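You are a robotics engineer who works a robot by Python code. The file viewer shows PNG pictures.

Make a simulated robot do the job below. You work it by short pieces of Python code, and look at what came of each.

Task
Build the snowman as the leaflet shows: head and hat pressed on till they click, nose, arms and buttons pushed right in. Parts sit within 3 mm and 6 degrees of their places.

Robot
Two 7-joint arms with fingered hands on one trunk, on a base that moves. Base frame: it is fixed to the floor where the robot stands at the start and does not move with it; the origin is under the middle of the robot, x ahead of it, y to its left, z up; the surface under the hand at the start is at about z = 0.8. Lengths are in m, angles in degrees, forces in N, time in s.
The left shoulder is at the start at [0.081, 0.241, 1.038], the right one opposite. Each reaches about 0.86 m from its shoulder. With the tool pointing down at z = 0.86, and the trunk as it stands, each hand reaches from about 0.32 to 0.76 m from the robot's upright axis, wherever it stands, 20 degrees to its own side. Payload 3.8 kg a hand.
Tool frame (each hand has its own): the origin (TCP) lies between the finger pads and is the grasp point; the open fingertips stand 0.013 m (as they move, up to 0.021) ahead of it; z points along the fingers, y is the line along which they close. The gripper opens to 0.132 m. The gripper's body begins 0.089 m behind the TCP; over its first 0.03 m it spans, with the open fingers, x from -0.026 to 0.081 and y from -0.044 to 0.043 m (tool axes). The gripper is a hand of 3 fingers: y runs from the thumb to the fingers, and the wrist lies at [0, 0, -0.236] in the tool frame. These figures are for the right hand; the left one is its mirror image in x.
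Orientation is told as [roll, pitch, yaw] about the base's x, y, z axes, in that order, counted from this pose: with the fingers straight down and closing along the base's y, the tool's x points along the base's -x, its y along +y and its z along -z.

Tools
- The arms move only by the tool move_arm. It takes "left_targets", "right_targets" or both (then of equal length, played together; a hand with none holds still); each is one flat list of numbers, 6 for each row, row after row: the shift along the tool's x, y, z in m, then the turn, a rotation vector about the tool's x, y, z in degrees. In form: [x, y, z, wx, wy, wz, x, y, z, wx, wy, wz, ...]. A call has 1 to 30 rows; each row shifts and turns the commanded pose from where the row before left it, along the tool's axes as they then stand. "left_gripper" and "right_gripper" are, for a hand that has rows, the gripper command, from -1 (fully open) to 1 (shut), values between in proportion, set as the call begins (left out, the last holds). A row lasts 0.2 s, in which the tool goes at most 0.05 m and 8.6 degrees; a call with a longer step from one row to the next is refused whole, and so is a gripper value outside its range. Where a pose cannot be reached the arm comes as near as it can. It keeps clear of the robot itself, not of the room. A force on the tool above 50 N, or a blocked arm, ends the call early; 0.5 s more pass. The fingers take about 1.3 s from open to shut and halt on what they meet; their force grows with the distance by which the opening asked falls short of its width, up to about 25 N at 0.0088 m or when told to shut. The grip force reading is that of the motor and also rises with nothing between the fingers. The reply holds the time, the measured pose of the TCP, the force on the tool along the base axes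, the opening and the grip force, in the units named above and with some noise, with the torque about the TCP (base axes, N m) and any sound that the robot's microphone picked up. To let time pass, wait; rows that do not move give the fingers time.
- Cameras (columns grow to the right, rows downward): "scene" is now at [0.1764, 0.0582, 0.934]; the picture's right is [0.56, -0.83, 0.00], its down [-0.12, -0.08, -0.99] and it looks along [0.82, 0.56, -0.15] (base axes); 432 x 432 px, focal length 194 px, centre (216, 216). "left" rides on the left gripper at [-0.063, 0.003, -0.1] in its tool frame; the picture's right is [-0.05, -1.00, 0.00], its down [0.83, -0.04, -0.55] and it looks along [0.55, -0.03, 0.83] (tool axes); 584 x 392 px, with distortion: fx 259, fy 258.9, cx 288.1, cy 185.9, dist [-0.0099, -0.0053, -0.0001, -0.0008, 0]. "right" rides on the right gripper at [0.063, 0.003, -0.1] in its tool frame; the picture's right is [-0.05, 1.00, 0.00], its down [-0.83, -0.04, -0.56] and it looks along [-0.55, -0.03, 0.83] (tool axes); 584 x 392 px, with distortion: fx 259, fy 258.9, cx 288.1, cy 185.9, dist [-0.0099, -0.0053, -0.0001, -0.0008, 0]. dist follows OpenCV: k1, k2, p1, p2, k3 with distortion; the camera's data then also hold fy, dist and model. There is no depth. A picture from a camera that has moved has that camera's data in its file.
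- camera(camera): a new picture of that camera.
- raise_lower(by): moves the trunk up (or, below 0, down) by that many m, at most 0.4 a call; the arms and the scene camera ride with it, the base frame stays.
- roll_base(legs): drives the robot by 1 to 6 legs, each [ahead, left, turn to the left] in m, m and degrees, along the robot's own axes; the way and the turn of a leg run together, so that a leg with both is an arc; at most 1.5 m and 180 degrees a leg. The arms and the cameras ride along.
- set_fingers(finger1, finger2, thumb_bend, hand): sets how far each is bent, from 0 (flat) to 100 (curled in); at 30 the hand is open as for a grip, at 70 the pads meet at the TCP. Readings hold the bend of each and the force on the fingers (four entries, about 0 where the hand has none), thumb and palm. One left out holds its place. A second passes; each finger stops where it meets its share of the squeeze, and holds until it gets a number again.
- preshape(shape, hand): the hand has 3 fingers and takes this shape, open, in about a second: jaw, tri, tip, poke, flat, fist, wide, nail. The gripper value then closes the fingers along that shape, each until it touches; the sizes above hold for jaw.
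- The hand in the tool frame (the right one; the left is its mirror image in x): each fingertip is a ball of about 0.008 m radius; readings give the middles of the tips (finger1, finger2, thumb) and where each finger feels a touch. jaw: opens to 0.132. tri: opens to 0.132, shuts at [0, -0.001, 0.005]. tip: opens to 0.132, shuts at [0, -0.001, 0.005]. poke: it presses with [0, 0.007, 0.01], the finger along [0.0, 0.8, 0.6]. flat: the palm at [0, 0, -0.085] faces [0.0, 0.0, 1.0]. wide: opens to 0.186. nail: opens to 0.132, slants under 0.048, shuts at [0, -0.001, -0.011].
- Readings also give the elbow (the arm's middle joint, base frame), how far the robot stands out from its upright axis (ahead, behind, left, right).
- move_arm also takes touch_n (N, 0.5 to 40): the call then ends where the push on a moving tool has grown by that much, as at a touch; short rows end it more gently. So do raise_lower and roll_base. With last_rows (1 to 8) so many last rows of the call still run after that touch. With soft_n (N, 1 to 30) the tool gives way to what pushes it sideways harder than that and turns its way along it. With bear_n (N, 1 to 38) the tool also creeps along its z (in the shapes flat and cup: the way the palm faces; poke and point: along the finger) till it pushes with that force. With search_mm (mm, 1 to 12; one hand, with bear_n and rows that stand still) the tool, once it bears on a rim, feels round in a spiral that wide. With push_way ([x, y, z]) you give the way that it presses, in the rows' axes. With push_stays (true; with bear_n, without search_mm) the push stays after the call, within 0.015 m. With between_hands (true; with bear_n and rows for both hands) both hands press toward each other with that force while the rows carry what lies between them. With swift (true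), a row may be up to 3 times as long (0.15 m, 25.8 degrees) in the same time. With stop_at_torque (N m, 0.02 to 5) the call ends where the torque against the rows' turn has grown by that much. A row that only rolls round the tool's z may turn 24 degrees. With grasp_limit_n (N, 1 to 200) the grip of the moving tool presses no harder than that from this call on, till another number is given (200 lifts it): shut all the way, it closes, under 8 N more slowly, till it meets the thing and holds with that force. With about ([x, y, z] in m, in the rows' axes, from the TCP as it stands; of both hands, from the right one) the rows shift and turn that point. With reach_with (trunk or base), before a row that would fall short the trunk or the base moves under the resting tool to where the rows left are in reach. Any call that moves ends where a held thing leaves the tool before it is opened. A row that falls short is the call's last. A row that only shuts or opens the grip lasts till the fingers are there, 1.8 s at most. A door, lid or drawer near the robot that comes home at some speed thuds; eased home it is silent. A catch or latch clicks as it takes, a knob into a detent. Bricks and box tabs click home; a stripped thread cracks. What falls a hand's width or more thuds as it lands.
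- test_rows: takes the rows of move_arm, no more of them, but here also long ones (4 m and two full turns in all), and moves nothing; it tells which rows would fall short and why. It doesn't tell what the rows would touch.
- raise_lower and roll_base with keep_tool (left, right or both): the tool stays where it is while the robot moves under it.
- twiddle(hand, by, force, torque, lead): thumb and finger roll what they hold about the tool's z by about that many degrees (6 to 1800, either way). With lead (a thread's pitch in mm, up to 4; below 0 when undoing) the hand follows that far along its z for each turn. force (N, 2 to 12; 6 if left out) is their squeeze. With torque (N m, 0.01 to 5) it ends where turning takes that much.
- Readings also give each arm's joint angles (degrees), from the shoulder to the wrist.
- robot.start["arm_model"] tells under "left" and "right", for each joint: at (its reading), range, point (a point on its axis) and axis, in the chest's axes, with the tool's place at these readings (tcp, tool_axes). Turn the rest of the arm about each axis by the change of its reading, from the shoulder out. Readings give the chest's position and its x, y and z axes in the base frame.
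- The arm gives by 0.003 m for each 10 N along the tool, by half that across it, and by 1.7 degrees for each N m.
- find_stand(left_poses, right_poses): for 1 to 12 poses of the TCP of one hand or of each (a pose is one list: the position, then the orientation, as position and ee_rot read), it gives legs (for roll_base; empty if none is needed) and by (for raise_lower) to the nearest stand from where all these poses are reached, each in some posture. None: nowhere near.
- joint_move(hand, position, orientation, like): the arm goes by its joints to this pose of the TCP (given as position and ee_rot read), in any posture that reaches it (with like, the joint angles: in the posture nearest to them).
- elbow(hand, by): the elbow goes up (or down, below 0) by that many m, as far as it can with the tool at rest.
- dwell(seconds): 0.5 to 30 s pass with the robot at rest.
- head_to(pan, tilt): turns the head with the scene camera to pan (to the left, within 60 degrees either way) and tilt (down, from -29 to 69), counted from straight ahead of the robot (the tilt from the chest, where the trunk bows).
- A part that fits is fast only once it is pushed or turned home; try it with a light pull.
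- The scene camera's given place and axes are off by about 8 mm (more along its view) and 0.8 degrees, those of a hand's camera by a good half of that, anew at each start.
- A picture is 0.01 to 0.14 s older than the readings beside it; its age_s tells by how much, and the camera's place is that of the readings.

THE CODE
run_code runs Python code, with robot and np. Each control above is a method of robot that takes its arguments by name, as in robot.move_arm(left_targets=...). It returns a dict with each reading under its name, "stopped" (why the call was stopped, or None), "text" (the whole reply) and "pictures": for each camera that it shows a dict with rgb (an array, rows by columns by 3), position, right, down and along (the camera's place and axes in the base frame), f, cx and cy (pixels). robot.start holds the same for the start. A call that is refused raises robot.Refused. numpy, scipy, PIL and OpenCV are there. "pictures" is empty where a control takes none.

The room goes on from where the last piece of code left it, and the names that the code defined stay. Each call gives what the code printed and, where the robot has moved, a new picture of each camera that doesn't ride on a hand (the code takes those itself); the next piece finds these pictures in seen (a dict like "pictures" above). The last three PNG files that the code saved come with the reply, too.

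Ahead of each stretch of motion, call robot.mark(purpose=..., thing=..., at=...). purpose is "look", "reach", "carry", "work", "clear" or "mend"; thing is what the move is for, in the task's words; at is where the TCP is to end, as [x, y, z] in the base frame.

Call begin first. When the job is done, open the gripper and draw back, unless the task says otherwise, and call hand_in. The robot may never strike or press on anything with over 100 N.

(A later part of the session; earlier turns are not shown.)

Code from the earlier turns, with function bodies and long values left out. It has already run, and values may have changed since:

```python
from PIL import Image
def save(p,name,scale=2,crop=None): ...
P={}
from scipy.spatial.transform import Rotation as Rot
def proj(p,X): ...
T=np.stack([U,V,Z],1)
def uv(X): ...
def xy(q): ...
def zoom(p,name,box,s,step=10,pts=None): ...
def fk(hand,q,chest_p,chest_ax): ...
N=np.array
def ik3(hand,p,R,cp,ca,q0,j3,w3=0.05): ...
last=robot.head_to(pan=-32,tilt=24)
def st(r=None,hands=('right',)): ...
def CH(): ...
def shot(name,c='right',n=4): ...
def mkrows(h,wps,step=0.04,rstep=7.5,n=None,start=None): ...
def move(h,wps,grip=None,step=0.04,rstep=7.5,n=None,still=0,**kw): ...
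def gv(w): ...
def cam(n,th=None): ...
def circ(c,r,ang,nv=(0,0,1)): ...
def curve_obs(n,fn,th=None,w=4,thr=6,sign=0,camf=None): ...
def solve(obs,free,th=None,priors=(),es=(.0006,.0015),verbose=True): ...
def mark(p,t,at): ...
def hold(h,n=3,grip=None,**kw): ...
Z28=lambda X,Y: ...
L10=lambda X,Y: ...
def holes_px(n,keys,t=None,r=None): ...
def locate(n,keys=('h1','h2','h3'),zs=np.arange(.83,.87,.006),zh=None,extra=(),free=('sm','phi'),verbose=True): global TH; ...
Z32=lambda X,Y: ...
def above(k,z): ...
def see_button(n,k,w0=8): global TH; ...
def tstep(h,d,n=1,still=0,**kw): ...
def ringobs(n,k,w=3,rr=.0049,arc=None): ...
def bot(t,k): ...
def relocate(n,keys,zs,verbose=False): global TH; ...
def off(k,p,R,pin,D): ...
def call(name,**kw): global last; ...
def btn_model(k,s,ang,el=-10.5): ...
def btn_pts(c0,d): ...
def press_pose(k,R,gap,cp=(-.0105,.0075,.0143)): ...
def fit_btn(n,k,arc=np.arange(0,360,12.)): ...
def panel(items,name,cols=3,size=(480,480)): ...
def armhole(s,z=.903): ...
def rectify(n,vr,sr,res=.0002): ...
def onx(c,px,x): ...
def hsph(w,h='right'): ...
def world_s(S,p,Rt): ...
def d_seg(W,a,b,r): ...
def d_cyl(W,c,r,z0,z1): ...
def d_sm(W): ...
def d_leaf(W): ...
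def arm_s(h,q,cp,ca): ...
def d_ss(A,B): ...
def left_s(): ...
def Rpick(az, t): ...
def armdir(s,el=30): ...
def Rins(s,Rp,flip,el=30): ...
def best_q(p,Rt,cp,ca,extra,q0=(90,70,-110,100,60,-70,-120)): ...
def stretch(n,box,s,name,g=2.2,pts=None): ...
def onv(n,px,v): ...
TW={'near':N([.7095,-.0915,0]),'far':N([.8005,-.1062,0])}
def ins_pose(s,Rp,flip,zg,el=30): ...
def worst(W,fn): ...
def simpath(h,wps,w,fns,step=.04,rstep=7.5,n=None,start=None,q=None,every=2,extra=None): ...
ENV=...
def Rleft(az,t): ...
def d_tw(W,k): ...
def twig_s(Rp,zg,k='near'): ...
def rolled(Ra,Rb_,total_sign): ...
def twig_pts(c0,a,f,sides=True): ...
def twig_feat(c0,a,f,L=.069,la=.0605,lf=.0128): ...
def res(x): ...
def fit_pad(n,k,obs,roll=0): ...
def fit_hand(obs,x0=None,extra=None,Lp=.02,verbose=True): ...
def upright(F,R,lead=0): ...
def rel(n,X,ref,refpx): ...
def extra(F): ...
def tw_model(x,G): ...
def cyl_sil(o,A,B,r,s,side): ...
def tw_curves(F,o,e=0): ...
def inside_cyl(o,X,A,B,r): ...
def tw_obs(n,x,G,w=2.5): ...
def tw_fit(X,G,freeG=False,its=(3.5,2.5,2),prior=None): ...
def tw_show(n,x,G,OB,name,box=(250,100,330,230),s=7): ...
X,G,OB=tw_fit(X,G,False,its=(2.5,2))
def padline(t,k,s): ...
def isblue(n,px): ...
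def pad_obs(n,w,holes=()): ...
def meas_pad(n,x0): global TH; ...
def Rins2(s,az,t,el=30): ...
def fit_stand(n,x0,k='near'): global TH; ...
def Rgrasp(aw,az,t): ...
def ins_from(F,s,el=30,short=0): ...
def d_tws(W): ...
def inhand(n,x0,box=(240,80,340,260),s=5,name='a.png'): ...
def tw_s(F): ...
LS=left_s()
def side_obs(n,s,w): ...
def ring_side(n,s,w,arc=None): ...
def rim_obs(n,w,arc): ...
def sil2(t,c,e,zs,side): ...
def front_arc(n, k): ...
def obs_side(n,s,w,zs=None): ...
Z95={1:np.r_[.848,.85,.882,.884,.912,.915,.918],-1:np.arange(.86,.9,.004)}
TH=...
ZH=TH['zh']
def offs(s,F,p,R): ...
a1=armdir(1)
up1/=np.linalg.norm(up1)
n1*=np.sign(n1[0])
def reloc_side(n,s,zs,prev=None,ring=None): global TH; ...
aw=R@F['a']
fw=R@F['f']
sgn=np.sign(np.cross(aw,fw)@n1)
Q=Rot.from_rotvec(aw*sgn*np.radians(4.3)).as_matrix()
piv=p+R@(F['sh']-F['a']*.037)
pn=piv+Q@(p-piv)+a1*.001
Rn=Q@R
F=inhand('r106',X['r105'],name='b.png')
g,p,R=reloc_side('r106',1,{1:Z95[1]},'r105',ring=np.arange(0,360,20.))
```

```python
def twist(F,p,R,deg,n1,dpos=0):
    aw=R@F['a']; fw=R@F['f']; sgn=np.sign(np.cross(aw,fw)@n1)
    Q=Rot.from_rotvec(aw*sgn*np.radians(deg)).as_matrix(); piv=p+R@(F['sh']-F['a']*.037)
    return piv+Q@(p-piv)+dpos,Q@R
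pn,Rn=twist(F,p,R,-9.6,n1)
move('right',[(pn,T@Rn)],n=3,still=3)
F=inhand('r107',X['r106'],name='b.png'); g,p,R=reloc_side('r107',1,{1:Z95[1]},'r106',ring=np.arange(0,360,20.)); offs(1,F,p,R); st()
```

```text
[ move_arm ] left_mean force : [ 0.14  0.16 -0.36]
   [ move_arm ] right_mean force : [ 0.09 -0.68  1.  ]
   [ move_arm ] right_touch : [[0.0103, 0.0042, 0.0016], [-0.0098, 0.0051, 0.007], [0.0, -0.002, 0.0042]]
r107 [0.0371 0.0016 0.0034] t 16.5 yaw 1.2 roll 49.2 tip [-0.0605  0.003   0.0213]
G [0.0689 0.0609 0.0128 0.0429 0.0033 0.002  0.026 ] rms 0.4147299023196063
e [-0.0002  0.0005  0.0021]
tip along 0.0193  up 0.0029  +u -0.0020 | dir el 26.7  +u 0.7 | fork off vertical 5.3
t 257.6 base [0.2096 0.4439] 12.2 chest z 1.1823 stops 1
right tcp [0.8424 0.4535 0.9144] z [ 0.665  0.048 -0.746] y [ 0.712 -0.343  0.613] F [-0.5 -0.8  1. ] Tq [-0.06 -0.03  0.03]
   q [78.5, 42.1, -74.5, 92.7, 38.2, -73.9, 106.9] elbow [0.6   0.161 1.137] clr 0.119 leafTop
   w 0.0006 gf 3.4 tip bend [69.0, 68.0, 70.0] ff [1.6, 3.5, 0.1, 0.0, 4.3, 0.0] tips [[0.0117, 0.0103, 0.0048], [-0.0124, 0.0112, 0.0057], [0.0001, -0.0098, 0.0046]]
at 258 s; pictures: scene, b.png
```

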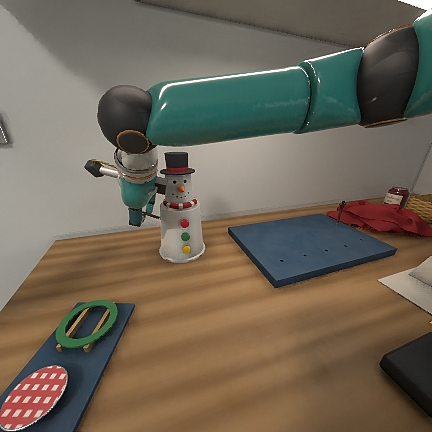

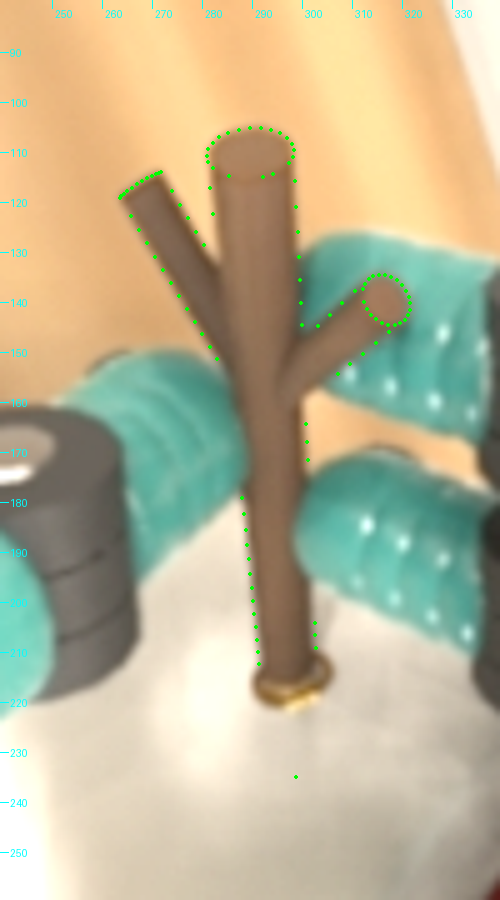

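```python
pn,Rn=twist(F,p,R,-2.2,n1,up1*.0009+a1*.0005+n1*.0004)
move('right',[(pn,T@Rn)],n=1,still=3)
F=inhand('r108',X['r107'],name='b.png'); g,p,R=reloc_side('r108',1,{1:Z95[1]},'r107',ring=np.arange(0,360,20.)); offs(1,F,p,R); st()
im=Image.new('RGB',(1440,480))
for i,n in enumerate(['r100','r105','r108']):
    cx,cy=proj(cam(n),armhole(1,ZH))[0].round().astype(int); stretch(n,(cx-15,cy-18,cx+15,cy+12),16,'t.png',1.6); im.paste(Image.open('t.png'),(480*i,0))
im.save('a.png')
```

```text
[ move_arm ] left_mean force : [-0.05 -0.06 -0.14]
   [ move_arm ] right_mean force : [-0.13  0.11  0.27]
   [ move_arm ] right_touch : [[0.0112, 0.0042, 0.0015], [-0.0105, 0.0045, 0.0079], [-0.0001, -0.0031, 0.0039]]
r108 [0.0371 0.0015 0.0033] t 16.3 yaw -0.0 roll 48.8 tip [-0.0605  0.0015  0.021 ]
G [0.0689 0.0609 0.0128 0.0429 0.0033 0.002  0.026 ] rms 0.48410830645585645
e [-0.0001  0.0021  0.0009]
tip along 0.0201  up 0.0025  +u -0.0024 | dir el 27.6  +u -0.8 | fork off vertical 2.5
t 258.5 base [0.2096 0.4439] 12.2 chest z 1.1823 stops 1
right tcp [0.8423 0.4532 0.9152] z [ 0.691  0.033 -0.722] y [ 0.683 -0.359  0.637] F [-0.6  0.1  0.5] Tq [ 0.   -0.04  0.  ]
   q [78.2, 41.7, -74.9, 93.3, 35.4, -75.0, 109.3] elbow [0.597 0.162 1.133] clr 0.119 leafTop
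   w 0.0006 gf 4.0 tip bend [69.0, 68.0, 70.0] ff [1.8, 2.9, 0.0, 0.0, 4.6, 0.0] tips [[0.0117, 0.0103, 0.0048], [-0.0117, 0.0101, 0.0058], [0.0001, -0.0098, 0.0046]]
at 259 s; pictures: scene, b.png, t.png, a.png
```

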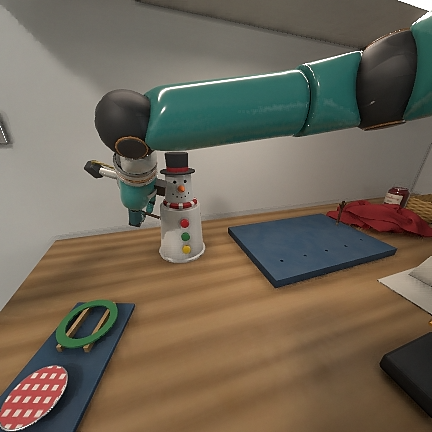

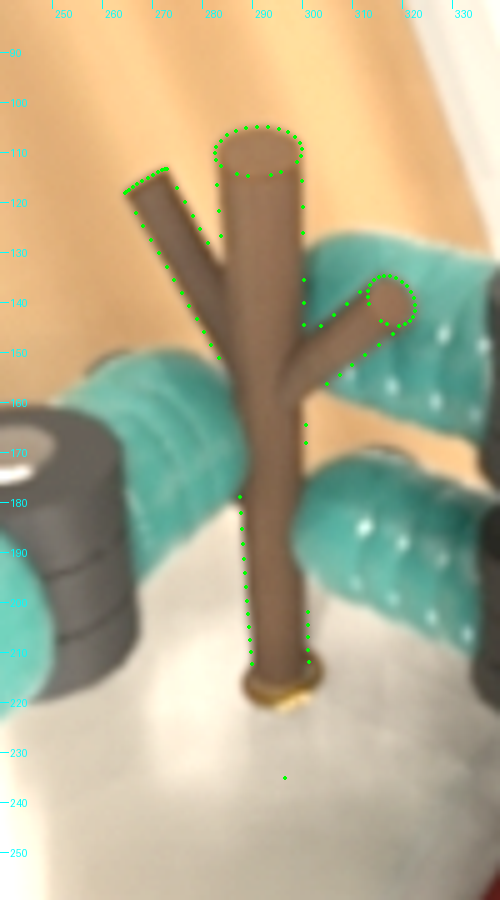

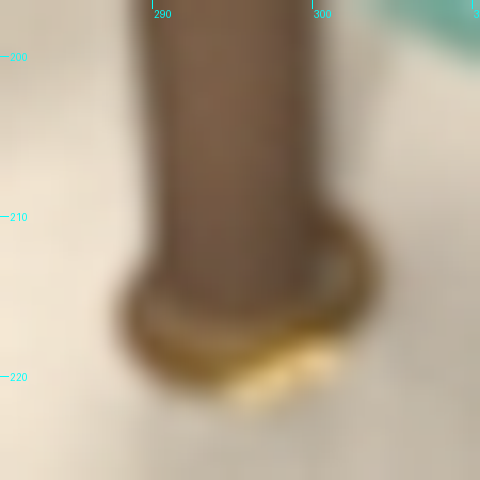

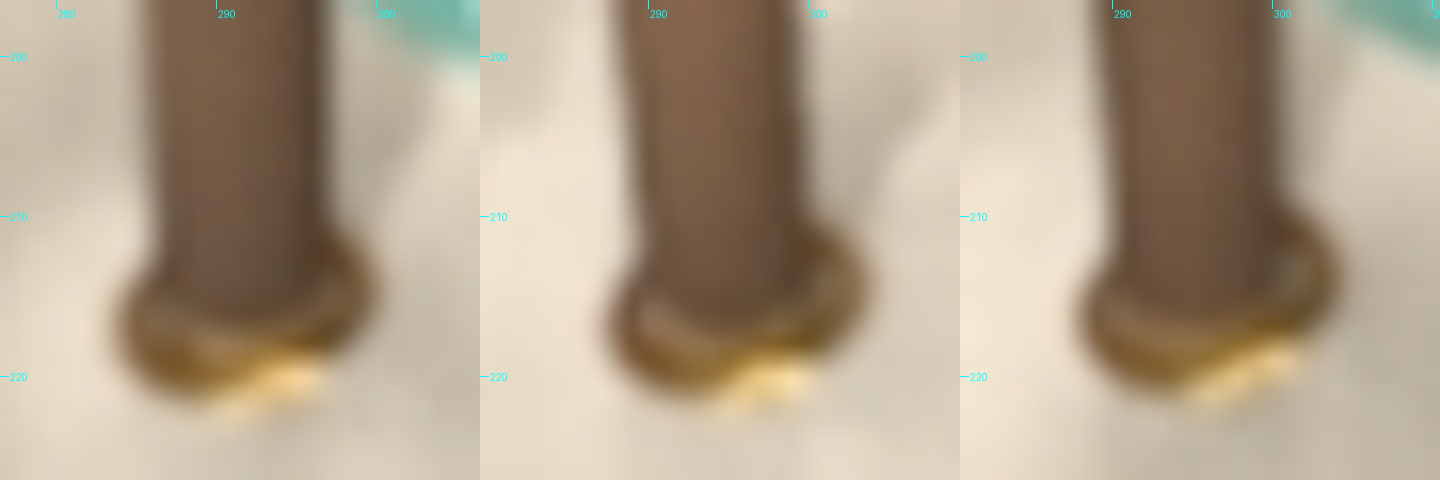

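```python
mark('clear','first twig arm',p-R[:,2]*.06)
hold('right',1,grip=gv(.032))
F=inhand('r109',X['r108'],name='b.png'); g,p,R=reloc_side('r109',1,{1:Z95[1]},'r108',ring=np.arange(0,360,20.)); offs(1,F,p,R); st()
save(P['r109'],'a.png',2)
```

```text
[ move_arm ] left_mean force : [0.05 0.11 0.05]
   [ move_arm ] right_mean force : [ 0.07 -0.12  0.41]
r109 [0.0371 0.0007 0.0039] t 16.7 yaw 0.6 roll 49.0 tip [-0.0604  0.0013  0.0221]
G [0.0689 0.0609 0.0128 0.0429 0.0033 0.002  0.026 ] rms 0.3856712781286418
e [-0.      0.0021  0.001 ]
tip along 0.0203  up 0.0019  +u -0.0015 | dir el 27.5  +u -0.1 | fork off vertical 2.7
t 259.9 base [0.2096 0.4439] 12.2 chest z 1.1823 stops 1
right tcp [0.8424 0.453  0.9153] z [ 0.691  0.035 -0.722] y [ 0.682 -0.36   0.636] F [ 0.3 -0.3  0.1] Tq [-0.02 -0.01 -0.01]
   q [78.1, 41.7, -74.9, 93.3, 35.4, -75.0, 109.3] elbow [0.597 0.162 1.133] clr 0.119 leafTop
   w 0.0328 gf 0.0 tip bend [60.0, 60.0, 60.0] ff [0.1, 0.0, 0.0, 0.0, 0.0, 0.0] tips [[0.0123, 0.0243, 0.0058], [-0.0114, 0.0242, 0.0049], [0.0001, -0.024, 0.0042]]
at 260 s; pictures: scene, b.png, a.png
```

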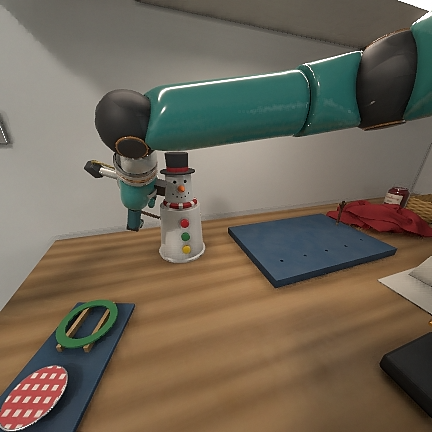

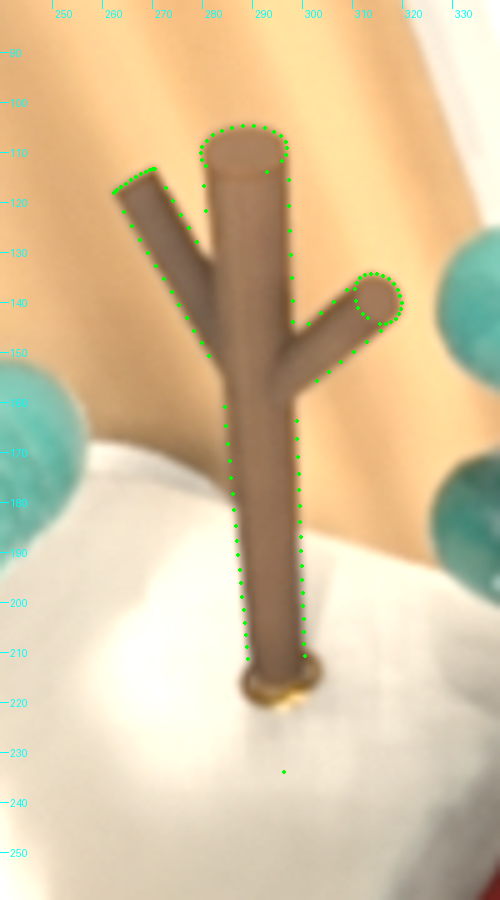

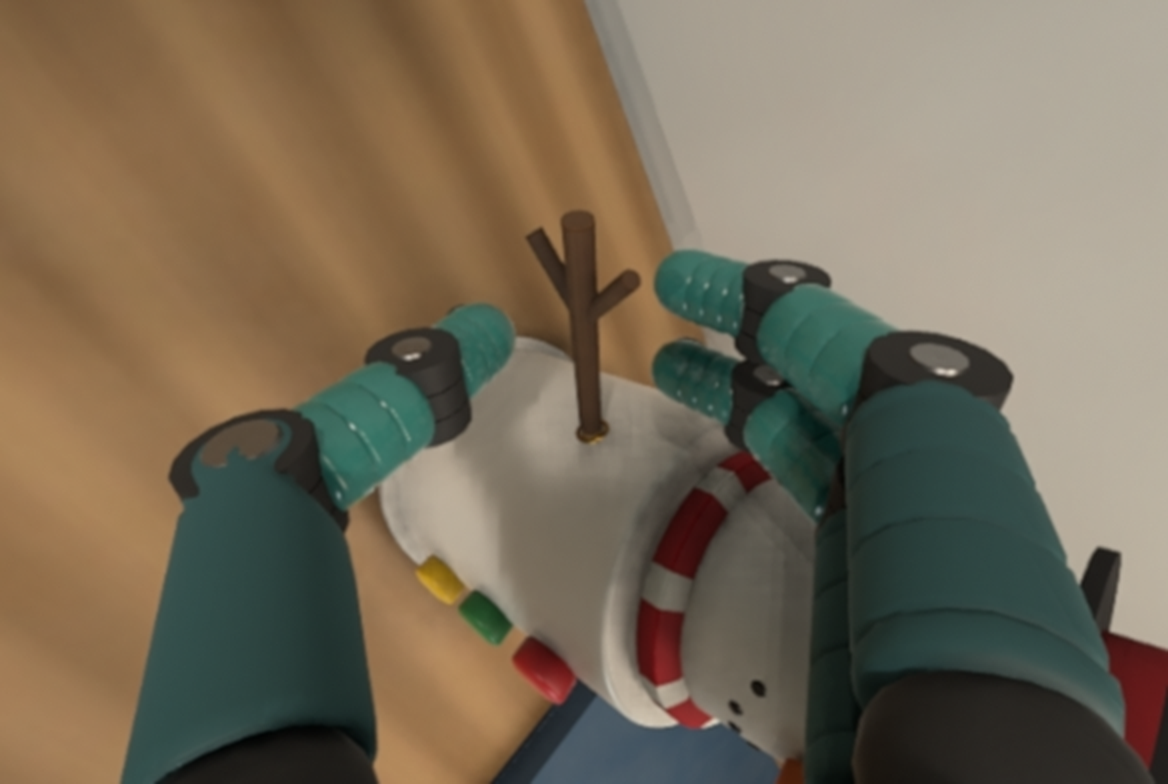

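```python
from PIL import ImageDraw
def draw_s(n,W,name,box,s):
    zoom(P[n],name,box,s,step=20); im=Image.open(name); d=ImageDraw.Draw(im); c=cam(n)
    for w in W:
        v=w[:3]-c['position']; D=np.linalg.norm(v)
        if v@c['along']<w[3]+.02: continue
        k=w[3]/D; pts=circ(c['position']+v*(1-k*k),w[3]*np.sqrt(1-k*k),np.arange(0,361,15.),v/D); px=(proj(c,pts)-N(box[:2])+.5)*s
        d.line([tuple(q) for q in px],fill=(255,255,0))
    im.save(name)
shot('s35','scene'); shot('l36','left')
q=N(last['right_joint angles'],float); W=np.r_[world_s(hsph(.032),p,R),arm_s('right',q,*CH())]
draw_s('s35',W,'a.png',(70,20,432,260),4); draw_s('l36',W,'b.png',(150,0,400,170),5)
```

```text
at 260 s; pictures: a.png, b.png
```

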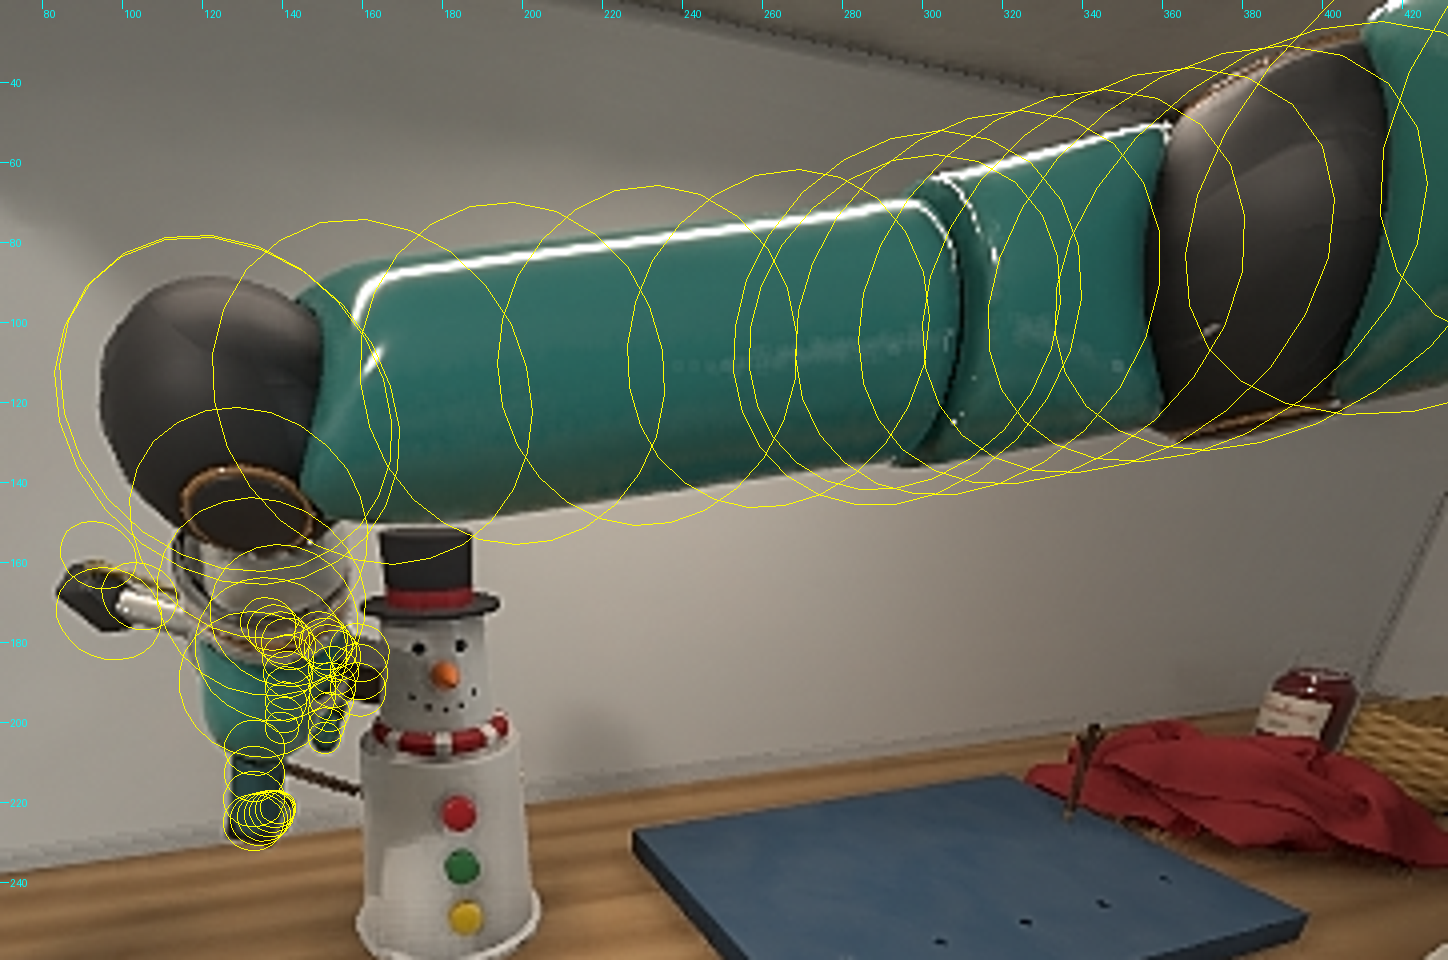

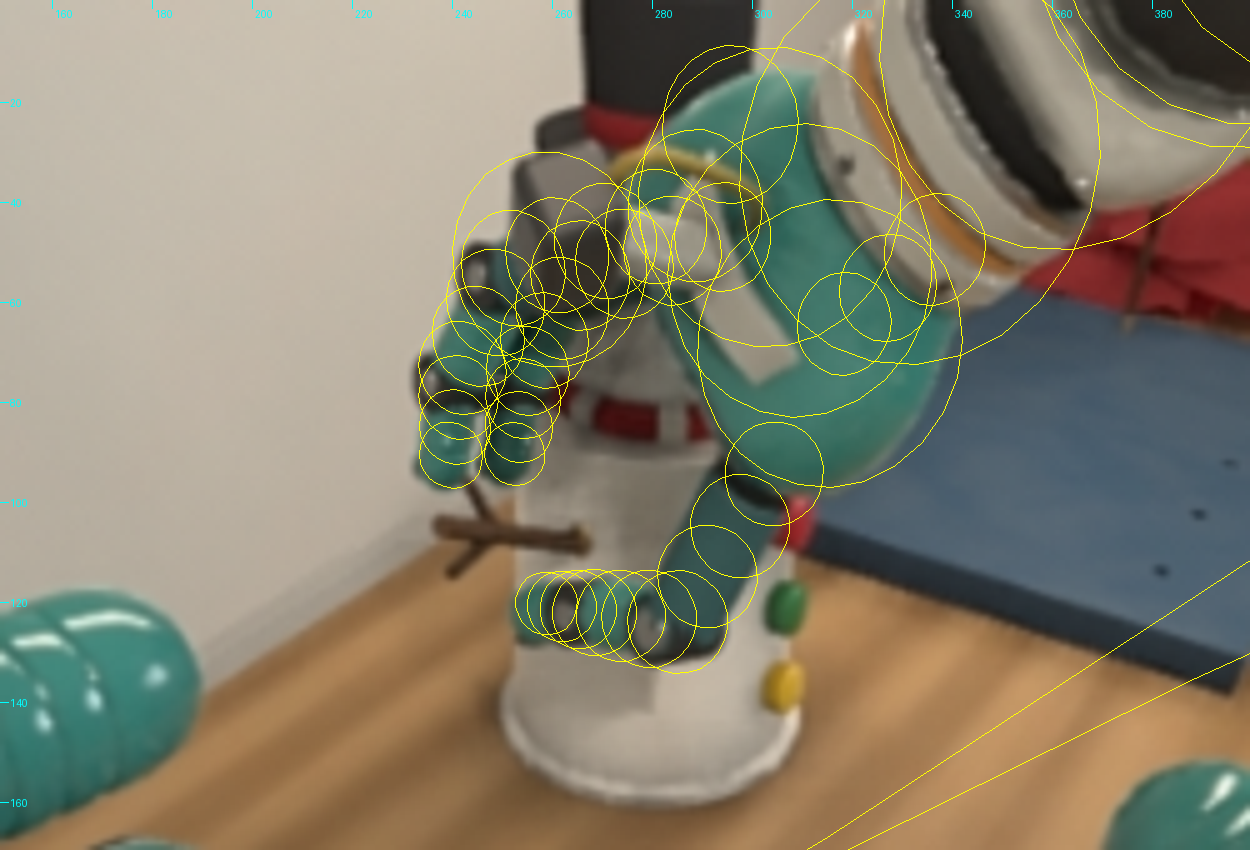

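```python
def arm_s(h,q,cp,ca):
    pts=uv(fk(h,q,cp,ca)[2]); S=[]
    for a,b,r0,r1 in [(pts[2],pts[3],.05,.052),(pts[3],pts[4],.052,.04),(pts[4],pts[5],.037,.037)]:
        for t in np.linspace(0,1,10): S.append(np.r_[a*(1-t)+b*t,r0*(1-t)+r1*t])
    return N(S)
cp,ca=CH()
for az in (-62,-57,-52,-47):
    for t in (12,16):
        Rt=Rpick(az,t); pp=TW['far']+[0,0,.861]-Rt[:,2]*.004; out=[]
        for j3 in (-105,-120,-135):
            q,e,ea=ik3('right',xy(pp),T@Rt,cp,ca,N([85,70,-120,88,30,-75,-118.]),j3); out.append(round(float(d_leaf(arm_s('right',q,cp,ca))),3))
        Fp=dict(sh=Rt.T@(TW['far']+[0,0,.830]-pp),a=Rt.T@N([0,0,-1.]),f=Rt.T@N([0,1,0.])); pi_,Ri=ins_from(Fp,-1,short=.0045)
        print(az,t,'leaf',out,'pad %.3f'%((world_s(hsph(.03),pp,Rt)@N([0,0,1,-1.])).min()-.82),'ins z',Ri[:,2].round(2),worst(world_s(hsph(.003),pi_,Ri),d_sm)[:2],worst(world_s(hsph(.028),pi_,Ri),d_sm)[:2])
```

```text
-62 12 leaf [-0.019, 0.007, 0.037] pad 0.015 ins z [ 0.45 -0.26 -0.85] [('palm1', -0.0041), ('th9', -0.002)] [('palm1', -0.0041), ('th9', -0.002)]
-62 16 leaf [-0.012, 0.013, 0.04] pad 0.020 ins z [ 0.45 -0.2  -0.87] [('palm1', 0.0019), ('th9', 0.0039)] [('palm1', 0.0019), ('th9', 0.0039)]
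-57 12 leaf [-0.027, -0.003, 0.024] pad 0.015 ins z [ 0.53 -0.24 -0.81] [('palm1', 0.0009), ('th9', 0.0013)] [('th8', 0.0005), ('palm1', 0.0009)]
-57 16 leaf [-0.018, 0.003, 0.028] pad 0.020 ins z [ 0.52 -0.18 -0.84] [('th8', 0.0059), ('palm1', 0.0065)] [('th8', 0.0047), ('palm1', 0.0065)]
-52 12 leaf [-0.034, -0.013, 0.011] pad 0.015 ins z [ 0.6  -0.22 -0.77] [('th8', 0.0046), ('th9', 0.0059)] [('th8', 0.0028), ('th9', 0.0059)]
-52 16 leaf [-0.025, -0.008, 0.014] pad 0.020 ins z [ 0.59 -0.15 -0.79] [('th8', 0.0082), ('th9', 0.0108)] [('th8', 0.0066), ('th7', 0.0095)]
-47 12 leaf [-0.033, -0.023, -0.003] pad 0.015 ins z [ 0.66 -0.19 -0.72] [('th8', 0.0083), ('th7', 0.0095)] [('th8', 0.0063), ('th7', 0.0072)]
-47 16 leaf [-0.035, -0.018, -0.0] pad 0.020 ins z [ 0.65 -0.13 -0.75] [('th8', 0.0116), ('th6', 0.0126)] [('th8', 0.0098), ('th7', 0.0101)]
at 260 s; pictures: none, as the robot has not moved
```

```python
Fw1={k:(p+R@F[k]) for k in ('sh','top','p','m','j')}
def d_arm1(W): return min(d_seg(W,Fw1['sh'],Fw1['top'],.0033),d_seg(W,Fw1['j'],Fw1['p'],.002),d_seg(W,Fw1['j'],Fw1['m'],.002))
AZ2,T2=-58,16
Rp2=Rpick(AZ2,T2); g2=TW['far']+[0,0,.861]-Rp2[:,2]*.004
f,ro,an_=rolled(R,Rp2,-1); print(ro,an_)
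E3=dict(ENV,arm1=d_arm1,far=lambda W:d_tw(W,'far'),left=lambda W:d_ss(W,LS))
wb=[(p-R[:,2]*.03,None),(p-R[:,2]*.07+[-.01,.005,0],None),([.725,.43,.975],T@f(0,.08)),([.695,.31,.97],T@f(.1,.3)),([.70,.19,.96],T@f(.3,.58)),([.725,.06,.94],T@f(.6,.86)),(g2-Rp2[:,2]*.085+[0,0,.015],T@f(.9,1)),(g2-Rp2[:,2]*.05,T@Rp2)]
s4,q4,_=simpath('right',wb,.032,E3,rstep=8.4)
simpath('right',[(g2,T@Rp2)],.03,E3,step=.012,start=s4,q=q4,every=5)
```

```text
-258.282337701479 58.38428066737296
  1 [0.782 0.456 0.968] [ 81.  45. -73. 109.  39. -87. 115.] e0 sm 0.026 leaf 0.120 gun 0.162 shelf 0.205 pad 0.121 head 0.049 arm1 0.051 far 0.360 left 0.133
  3 [0.731 0.437 0.975] [ 84.  49. -76. 121.  41. -92. 107.] e0 sm 0.047 leaf 0.119 gun 0.175 shelf 0.193 pad 0.126 head 0.009 arm1 0.098 far 0.365 left 0.115
  5 [0.715 0.403 0.975] [ 86.  55. -80. 128.  42. -92.  94.] e0 sm 0.036 leaf 0.115 gun 0.187 shelf 0.185 pad 0.127 head 0.010 arm1 0.121 far 0.370 left 0.141
  7 [0.705 0.367 0.973] [ 88.  60. -85. 133.  42. -90.  80.] e0 sm 0.037 leaf 0.115 gun 0.187 shelf 0.183 pad 0.127 head 0.019 arm1 0.139 far 0.377 left 0.180
  9 [0.698 0.331 0.971] [ 90.  66. -90. 137.  41. -89.  66.] e0 sm 0.050 leaf 0.120 gun 0.162 shelf 0.186 pad 0.128 head 0.032 arm1 0.155 far 0.386 left 0.226
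  11 [0.694 0.3   0.969] [ 92.  70. -95. 140.  40. -87.  51.] e0 sm 0.065 leaf 0.127 gun 0.146 shelf 0.191 pad 0.131 head 0.047 arm1 0.172 far 0.380 left 0.267
  13 [0.692 0.272 0.968] [  95.   74. -100.  141.   40.  -86.   35.] e0 sm 0.080 leaf 0.135 gun 0.114 shelf 0.196 pad 0.128 head 0.061 arm1 0.186 far 0.352 left 0.292
  15 [0.694 0.246 0.965] [  97.   76. -105.  141.   39.  -86.   18.] e0 sm 0.097 leaf 0.138 gun 0.092 shelf 0.202 pad 0.120 head 0.073 arm1 0.197 far 0.327 left 0.315
  17 [0.697 0.219 0.963] [  99.   78. -110.  141.   36.  -85.    3.] e0 sm 0.119 leaf 0.136 gun 0.084 shelf 0.208 pad 0.114 head 0.086 arm1 0.213 far 0.305 left 0.337
  19 [0.7   0.192 0.96 ] [ 101.   81. -115.  141.   32.  -85.  -13.] e0 sm 0.147 leaf 0.130 gun 0.090 shelf 0.216 pad 0.108 head 0.101 arm1 0.234 far 0.282 left 0.353
  21 [0.703 0.165 0.957] [ 104.   82. -120.  139.   33.  -84.  -30.] e0 sm 0.171 leaf 0.130 gun 0.104 shelf 0.220 pad 0.102 head 0.116 arm1 0.259 far 0.259 left 0.362
  23 [0.708 0.137 0.954] [ 106.   82. -125.  137.   33.  -84.  -46.] e0 sm 0.187 leaf 0.107 gun 0.121 shelf 0.220 pad 0.099 head 0.129 arm1 0.288 far 0.236 left 0.370
  25 [0.714 0.109 0.949] [ 107.   82. -130.  135.   32.  -84.  -60.] e0 sm 0.200 leaf 0.091 gun 0.117 shelf 0.219 pad 0.092 head 0.144 arm1 0.298 far 0.209 left 0.380
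  27 [0.721 0.078 0.944] [ 108.   81. -136.  132.   28.  -84.  -74.] e0 sm 0.220 leaf 0.083 gun 0.107 shelf 0.218 pad 0.086 head 0.163 arm1 0.313 far 0.175 left 0.394
  29 [0.729 0.045 0.936] [ 109.   79. -141.  127.   27.  -84.  -86.] e0 sm 0.235 leaf 0.088 gun 0.100 shelf 0.210 pad 0.082 head 0.184 arm1 0.330 far 0.140 left 0.407
  31 [0.739 0.008 0.922] [ 107.   73. -145.  120.   30.  -84.  -97.] e0 sm 0.225 leaf 0.082 gun 0.098 shelf 0.194 pad 0.074 head 0.199 arm1 0.327 far 0.104 left 0.418
  33 [ 0.756 -0.035  0.9  ] [ 100.   67. -147.  109.   31.  -84. -108.] e0 sm 0.223 leaf 0.066 gun 0.103 shelf 0.185 pad 0.057 head 0.190 arm1 0.315 far 0.061 left 0.444
  34 [ 0.773 -0.062  0.876] [  93.   63. -145.   97.   34.  -82. -108.] e0 sm 0.214 leaf 0.065 gun 0.125 shelf 0.190 pad 0.034 head 0.181 arm1 0.304 far 0.032 left 0.464
min {'sm': 0.01, 'leaf': 0.065, 'gun': 0.084, 'shelf': 0.183, 'pad': 0.034, 'head': 0.008, 'arm1': 0.017, 'far': 0.032, 'left': 0.115} 35 rows
  4 [ 0.798 -0.103  0.862] [  89.   62. -145.   87.   33.  -74. -110.] e0 sm 0.233 leaf 0.051 gun 0.145 shelf 0.201 pad 0.020 head 0.180 arm1 0.325 far 0.010 left 0.502
min {'sm': 0.218, 'leaf': 0.051, 'gun': 0.13, 'shelf': 0.192, 'pad': 0.02, 'head': 0.18, 'arm1': 0.307, 'far': 0.01, 'left': 0.472} 5 rows
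at 260 s; pictures: none, as the robot has not moved
```

```python
AZ2,T2=-55,16
Rp2=Rpick(AZ2,T2); g2=TW['far']+[0,0,.861]-Rp2[:,2]*.004
f,ro,an_=rolled(R,Rp2,-1)
wb=[(p-R[:,2]*.03,None),(p-R[:,2]*.07+[-.01,.005,0],None),([.728,.43,.975],T@f(0,.08)),([.705,.31,.968],T@f(.1,.3)),([.72,.19,.955],T@f(.3,.58)),([.735,.06,.935],T@f(.6,.86)),(g2-Rp2[:,2]*.085+[0,0,.015],T@f(.9,1)),(g2-Rp2[:,2]*.05,T@Rp2)]
s4,q4,_=simpath('right',wb,.032,E3,rstep=8.4,every=6)
simpath('right',[(g2,T@Rp2)],.03,E3,step=.012,start=s4,q=q4,every=5)
rows=mkrows('right',wb,.04,8.4); print(len(rows))
mark('clear','first twig arm',[.728,.43,.975])
call('move_arm',right_targets=[float(x) for x in rows[:9].ravel()]); st()
shot('s36','scene'); shot('l37','left'); shot('r110')
zoom(P['s36'],'a.png',(110,140,220,270),8); zoom(P['l37'],'b.png',(220,10,340,170),7); save(P['r110'],'c.png',2)
```

```text
5 [0.719 0.403 0.974] [ 86.  55. -81. 127.  42. -91.  93.] e0 sm 0.033 leaf 0.115 gun 0.188 shelf 0.185 pad 0.126 head 0.012 arm1 0.117 far 0.370 left 0.141
  11 [0.705 0.301 0.967] [ 92.  70. -95. 138.  39. -85.  49.] e0 sm 0.056 leaf 0.126 gun 0.152 shelf 0.192 pad 0.129 head 0.052 arm1 0.163 far 0.375 left 0.269
  17 [0.715 0.22  0.959] [  99.   78. -110.  138.   35.  -82.    0.] e0 sm 0.109 leaf 0.134 gun 0.098 shelf 0.207 pad 0.109 head 0.095 arm1 0.200 far 0.298 left 0.335
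  23 [0.726 0.138 0.948] [ 106.   81. -126.  134.   32.  -81.  -47.] e0 sm 0.178 leaf 0.114 gun 0.126 shelf 0.216 pad 0.093 head 0.139 arm1 0.278 far 0.230 left 0.370
  29 [0.737 0.045 0.932] [ 109.   78. -143.  126.   25.  -81.  -86.] e0 sm 0.234 leaf 0.087 gun 0.097 shelf 0.209 pad 0.077 head 0.191 arm1 0.329 far 0.134 left 0.412
  34 [ 0.771 -0.064  0.876] [  93.   65. -145.   99.   29.  -83. -108.] e0 sm 0.228 leaf 0.052 gun 0.113 shelf 0.195 pad 0.034 head 0.184 arm1 0.317 far 0.032 left 0.471
min {'sm': 0.01, 'leaf': 0.052, 'gun': 0.089, 'shelf': 0.183, 'pad': 0.034, 'head': 0.01, 'arm1': 0.018, 'far': 0.032, 'left': 0.116} 35 rows
  4 [ 0.798 -0.103  0.862] [  89.   64. -145.   89.   28.  -74. -110.] e0 sm 0.244 leaf 0.041 gun 0.136 shelf 0.204 pad 0.020 head 0.183 arm1 0.335 far 0.009 left 0.505
min {'sm': 0.231, 'leaf': 0.041, 'gun': 0.118, 'shelf': 0.196, 'pad': 0.02, 'head': 0.183, 'arm1': 0.32, 'far': 0.009, 'left': 0.479} 5 rows
35
t 262.2 base [0.2096 0.4439] 12.2 chest z 1.1822 stops 1
right tcp [0.7116 0.3484 0.9667] z [ 0.699 -0.031 -0.715] y [0.578 0.613 0.539] F [0.7 0.3 0.2] Tq [-0.    0.02 -0.03]
   q [89.2, 63.5, -88.3, 133.4, 40.5, -87.8, 71.7] elbow [0.573 0.072 1.223] clr 0.116 leafTop
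   w 0.0328 gf 0.0 tip bend [60.0, 60.0, 60.0] ff [0.0, 0.0, 0.0, 0.0, 0.0, 0.1] tips [[0.0123, 0.0243, 0.0058], [-0.0114, 0.0242, 0.0049], [0.0001, -0.024, 0.0042]]
at 262 s; pictures: scene, a.png, b.png, c.png
```

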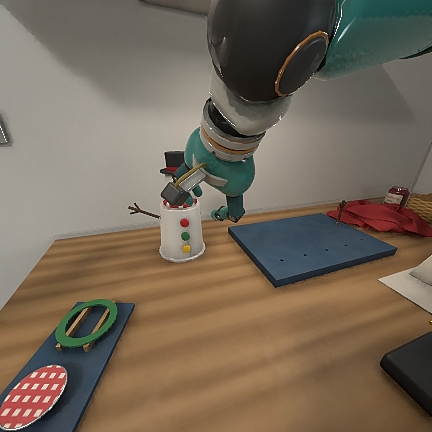

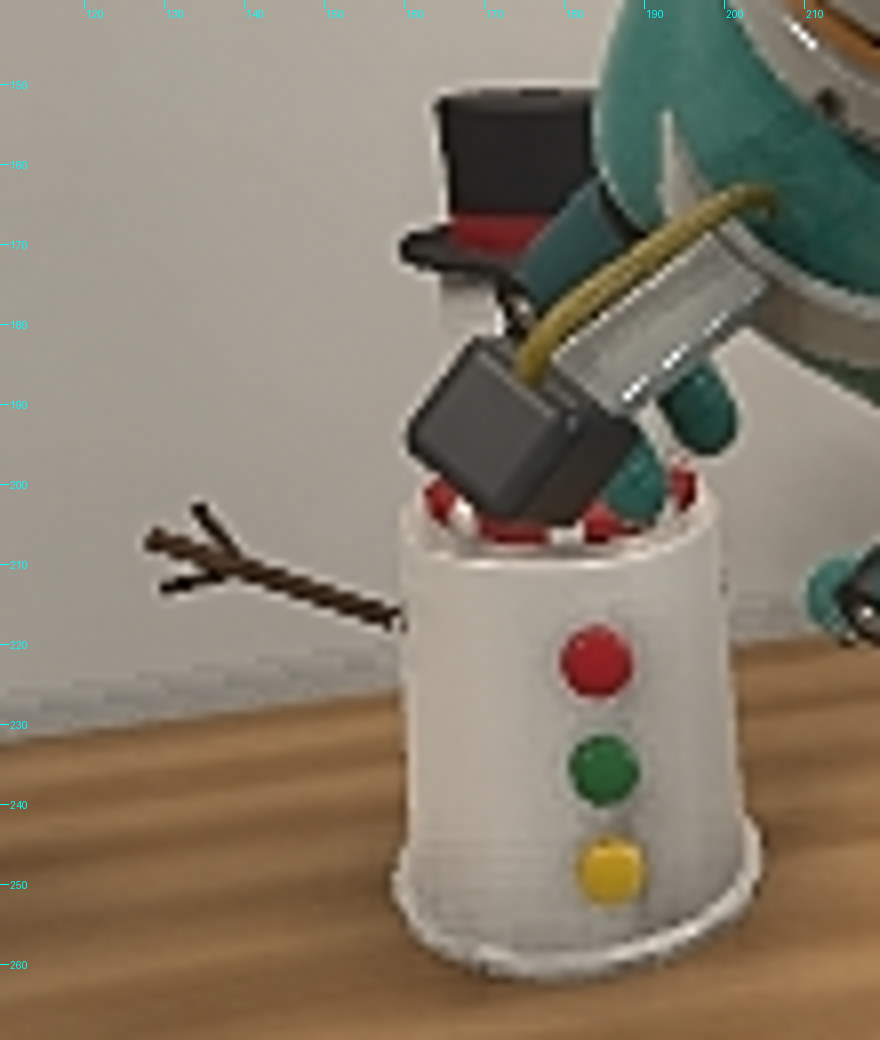

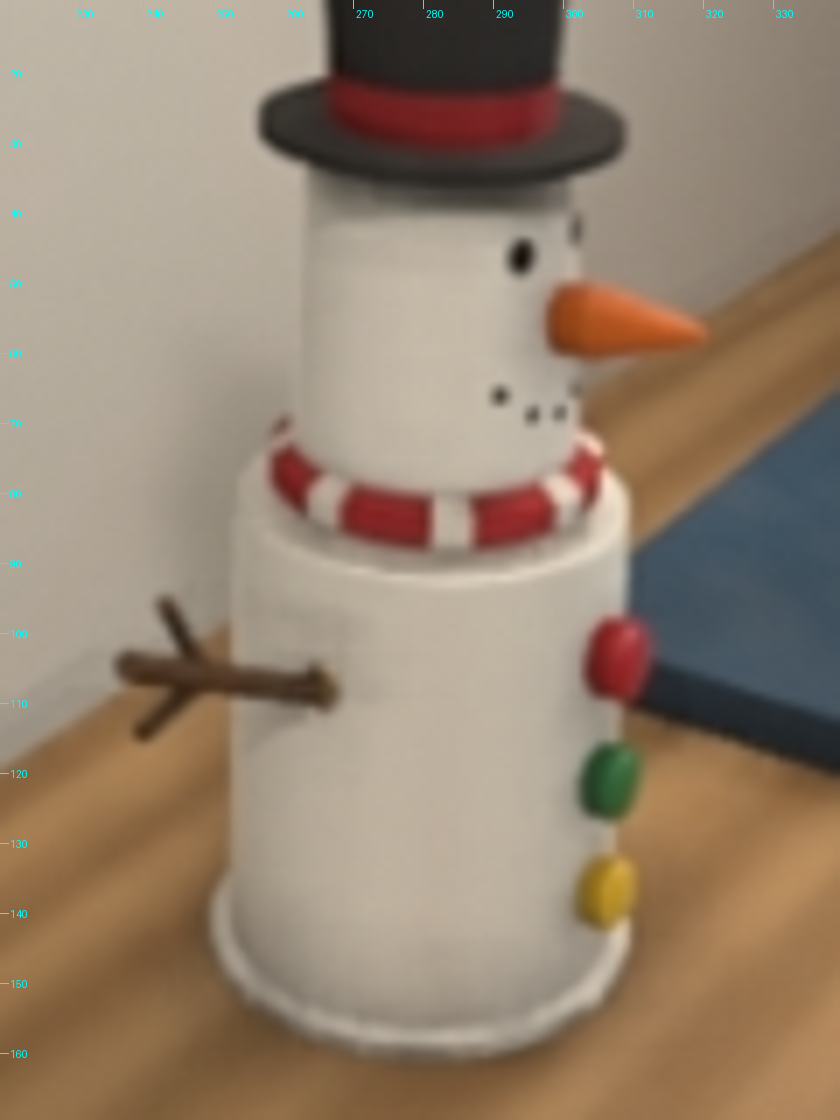

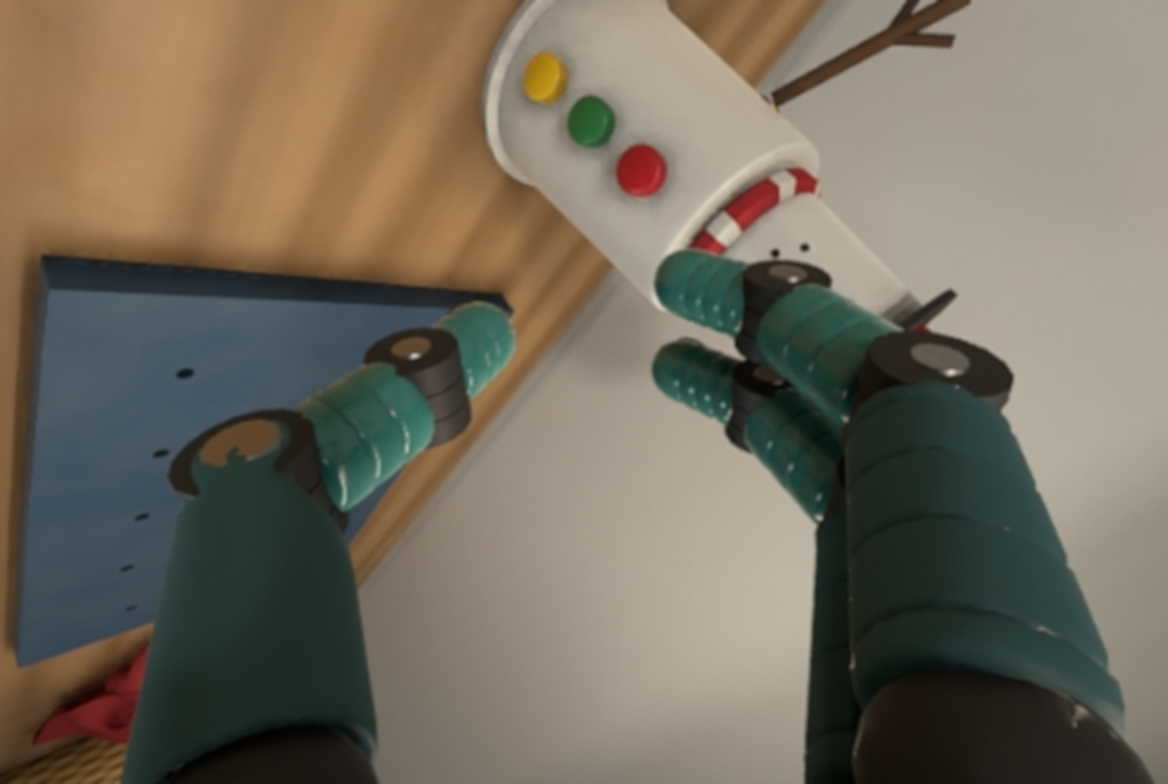

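```python
n='r110'; TH['e_'+n]=np.zeros(6)
for w in (5,3,2.5):
    g=[curve_obs(n,lambda t,c,e,k=k:btn_model(k,.0088,np.arange(0,360,15.)+e),w=w,thr=5) for k in ('h1','h2','h3')]+[curve_obs(n,lambda t,c,e,s=s:sil2(t,c,e,np.arange(.83,.88,.004),s),w=w,thr=4) for s in (1,-1)]
    TH=solve(g,['e_'+n],es=(.002,.001),verbose=False)
print(TH['e_'+n]); c=cam(n); h=armhole(1,ZH); ad=armdir(1,27.5)
pts=[h-ad*s for s in (0,.002,.004,.006,.070,.072,.074,.076)]
stretch(n,(372,32,408,68),20,'a.png',1.5,pts=proj(c,pts))
stretch(n,(430,0,500,40),12,'b.png',1.5,pts=proj(c,pts))
a=rectify('s1',(-.235,-.385),(.005,.085),.00011); b=rectify('s2',(-.235,-.385),(.005,.085),.00011)
Image.fromarray(np.clip(np.r_[a,b]*1.8,0,255).astype(np.uint8)).save('c.png')
```

```text
[ 0.0001  0.0008 -0.0017  0.0001 -0.     -0.0003]
at 262 s; pictures: a.png, b.png, c.png
```

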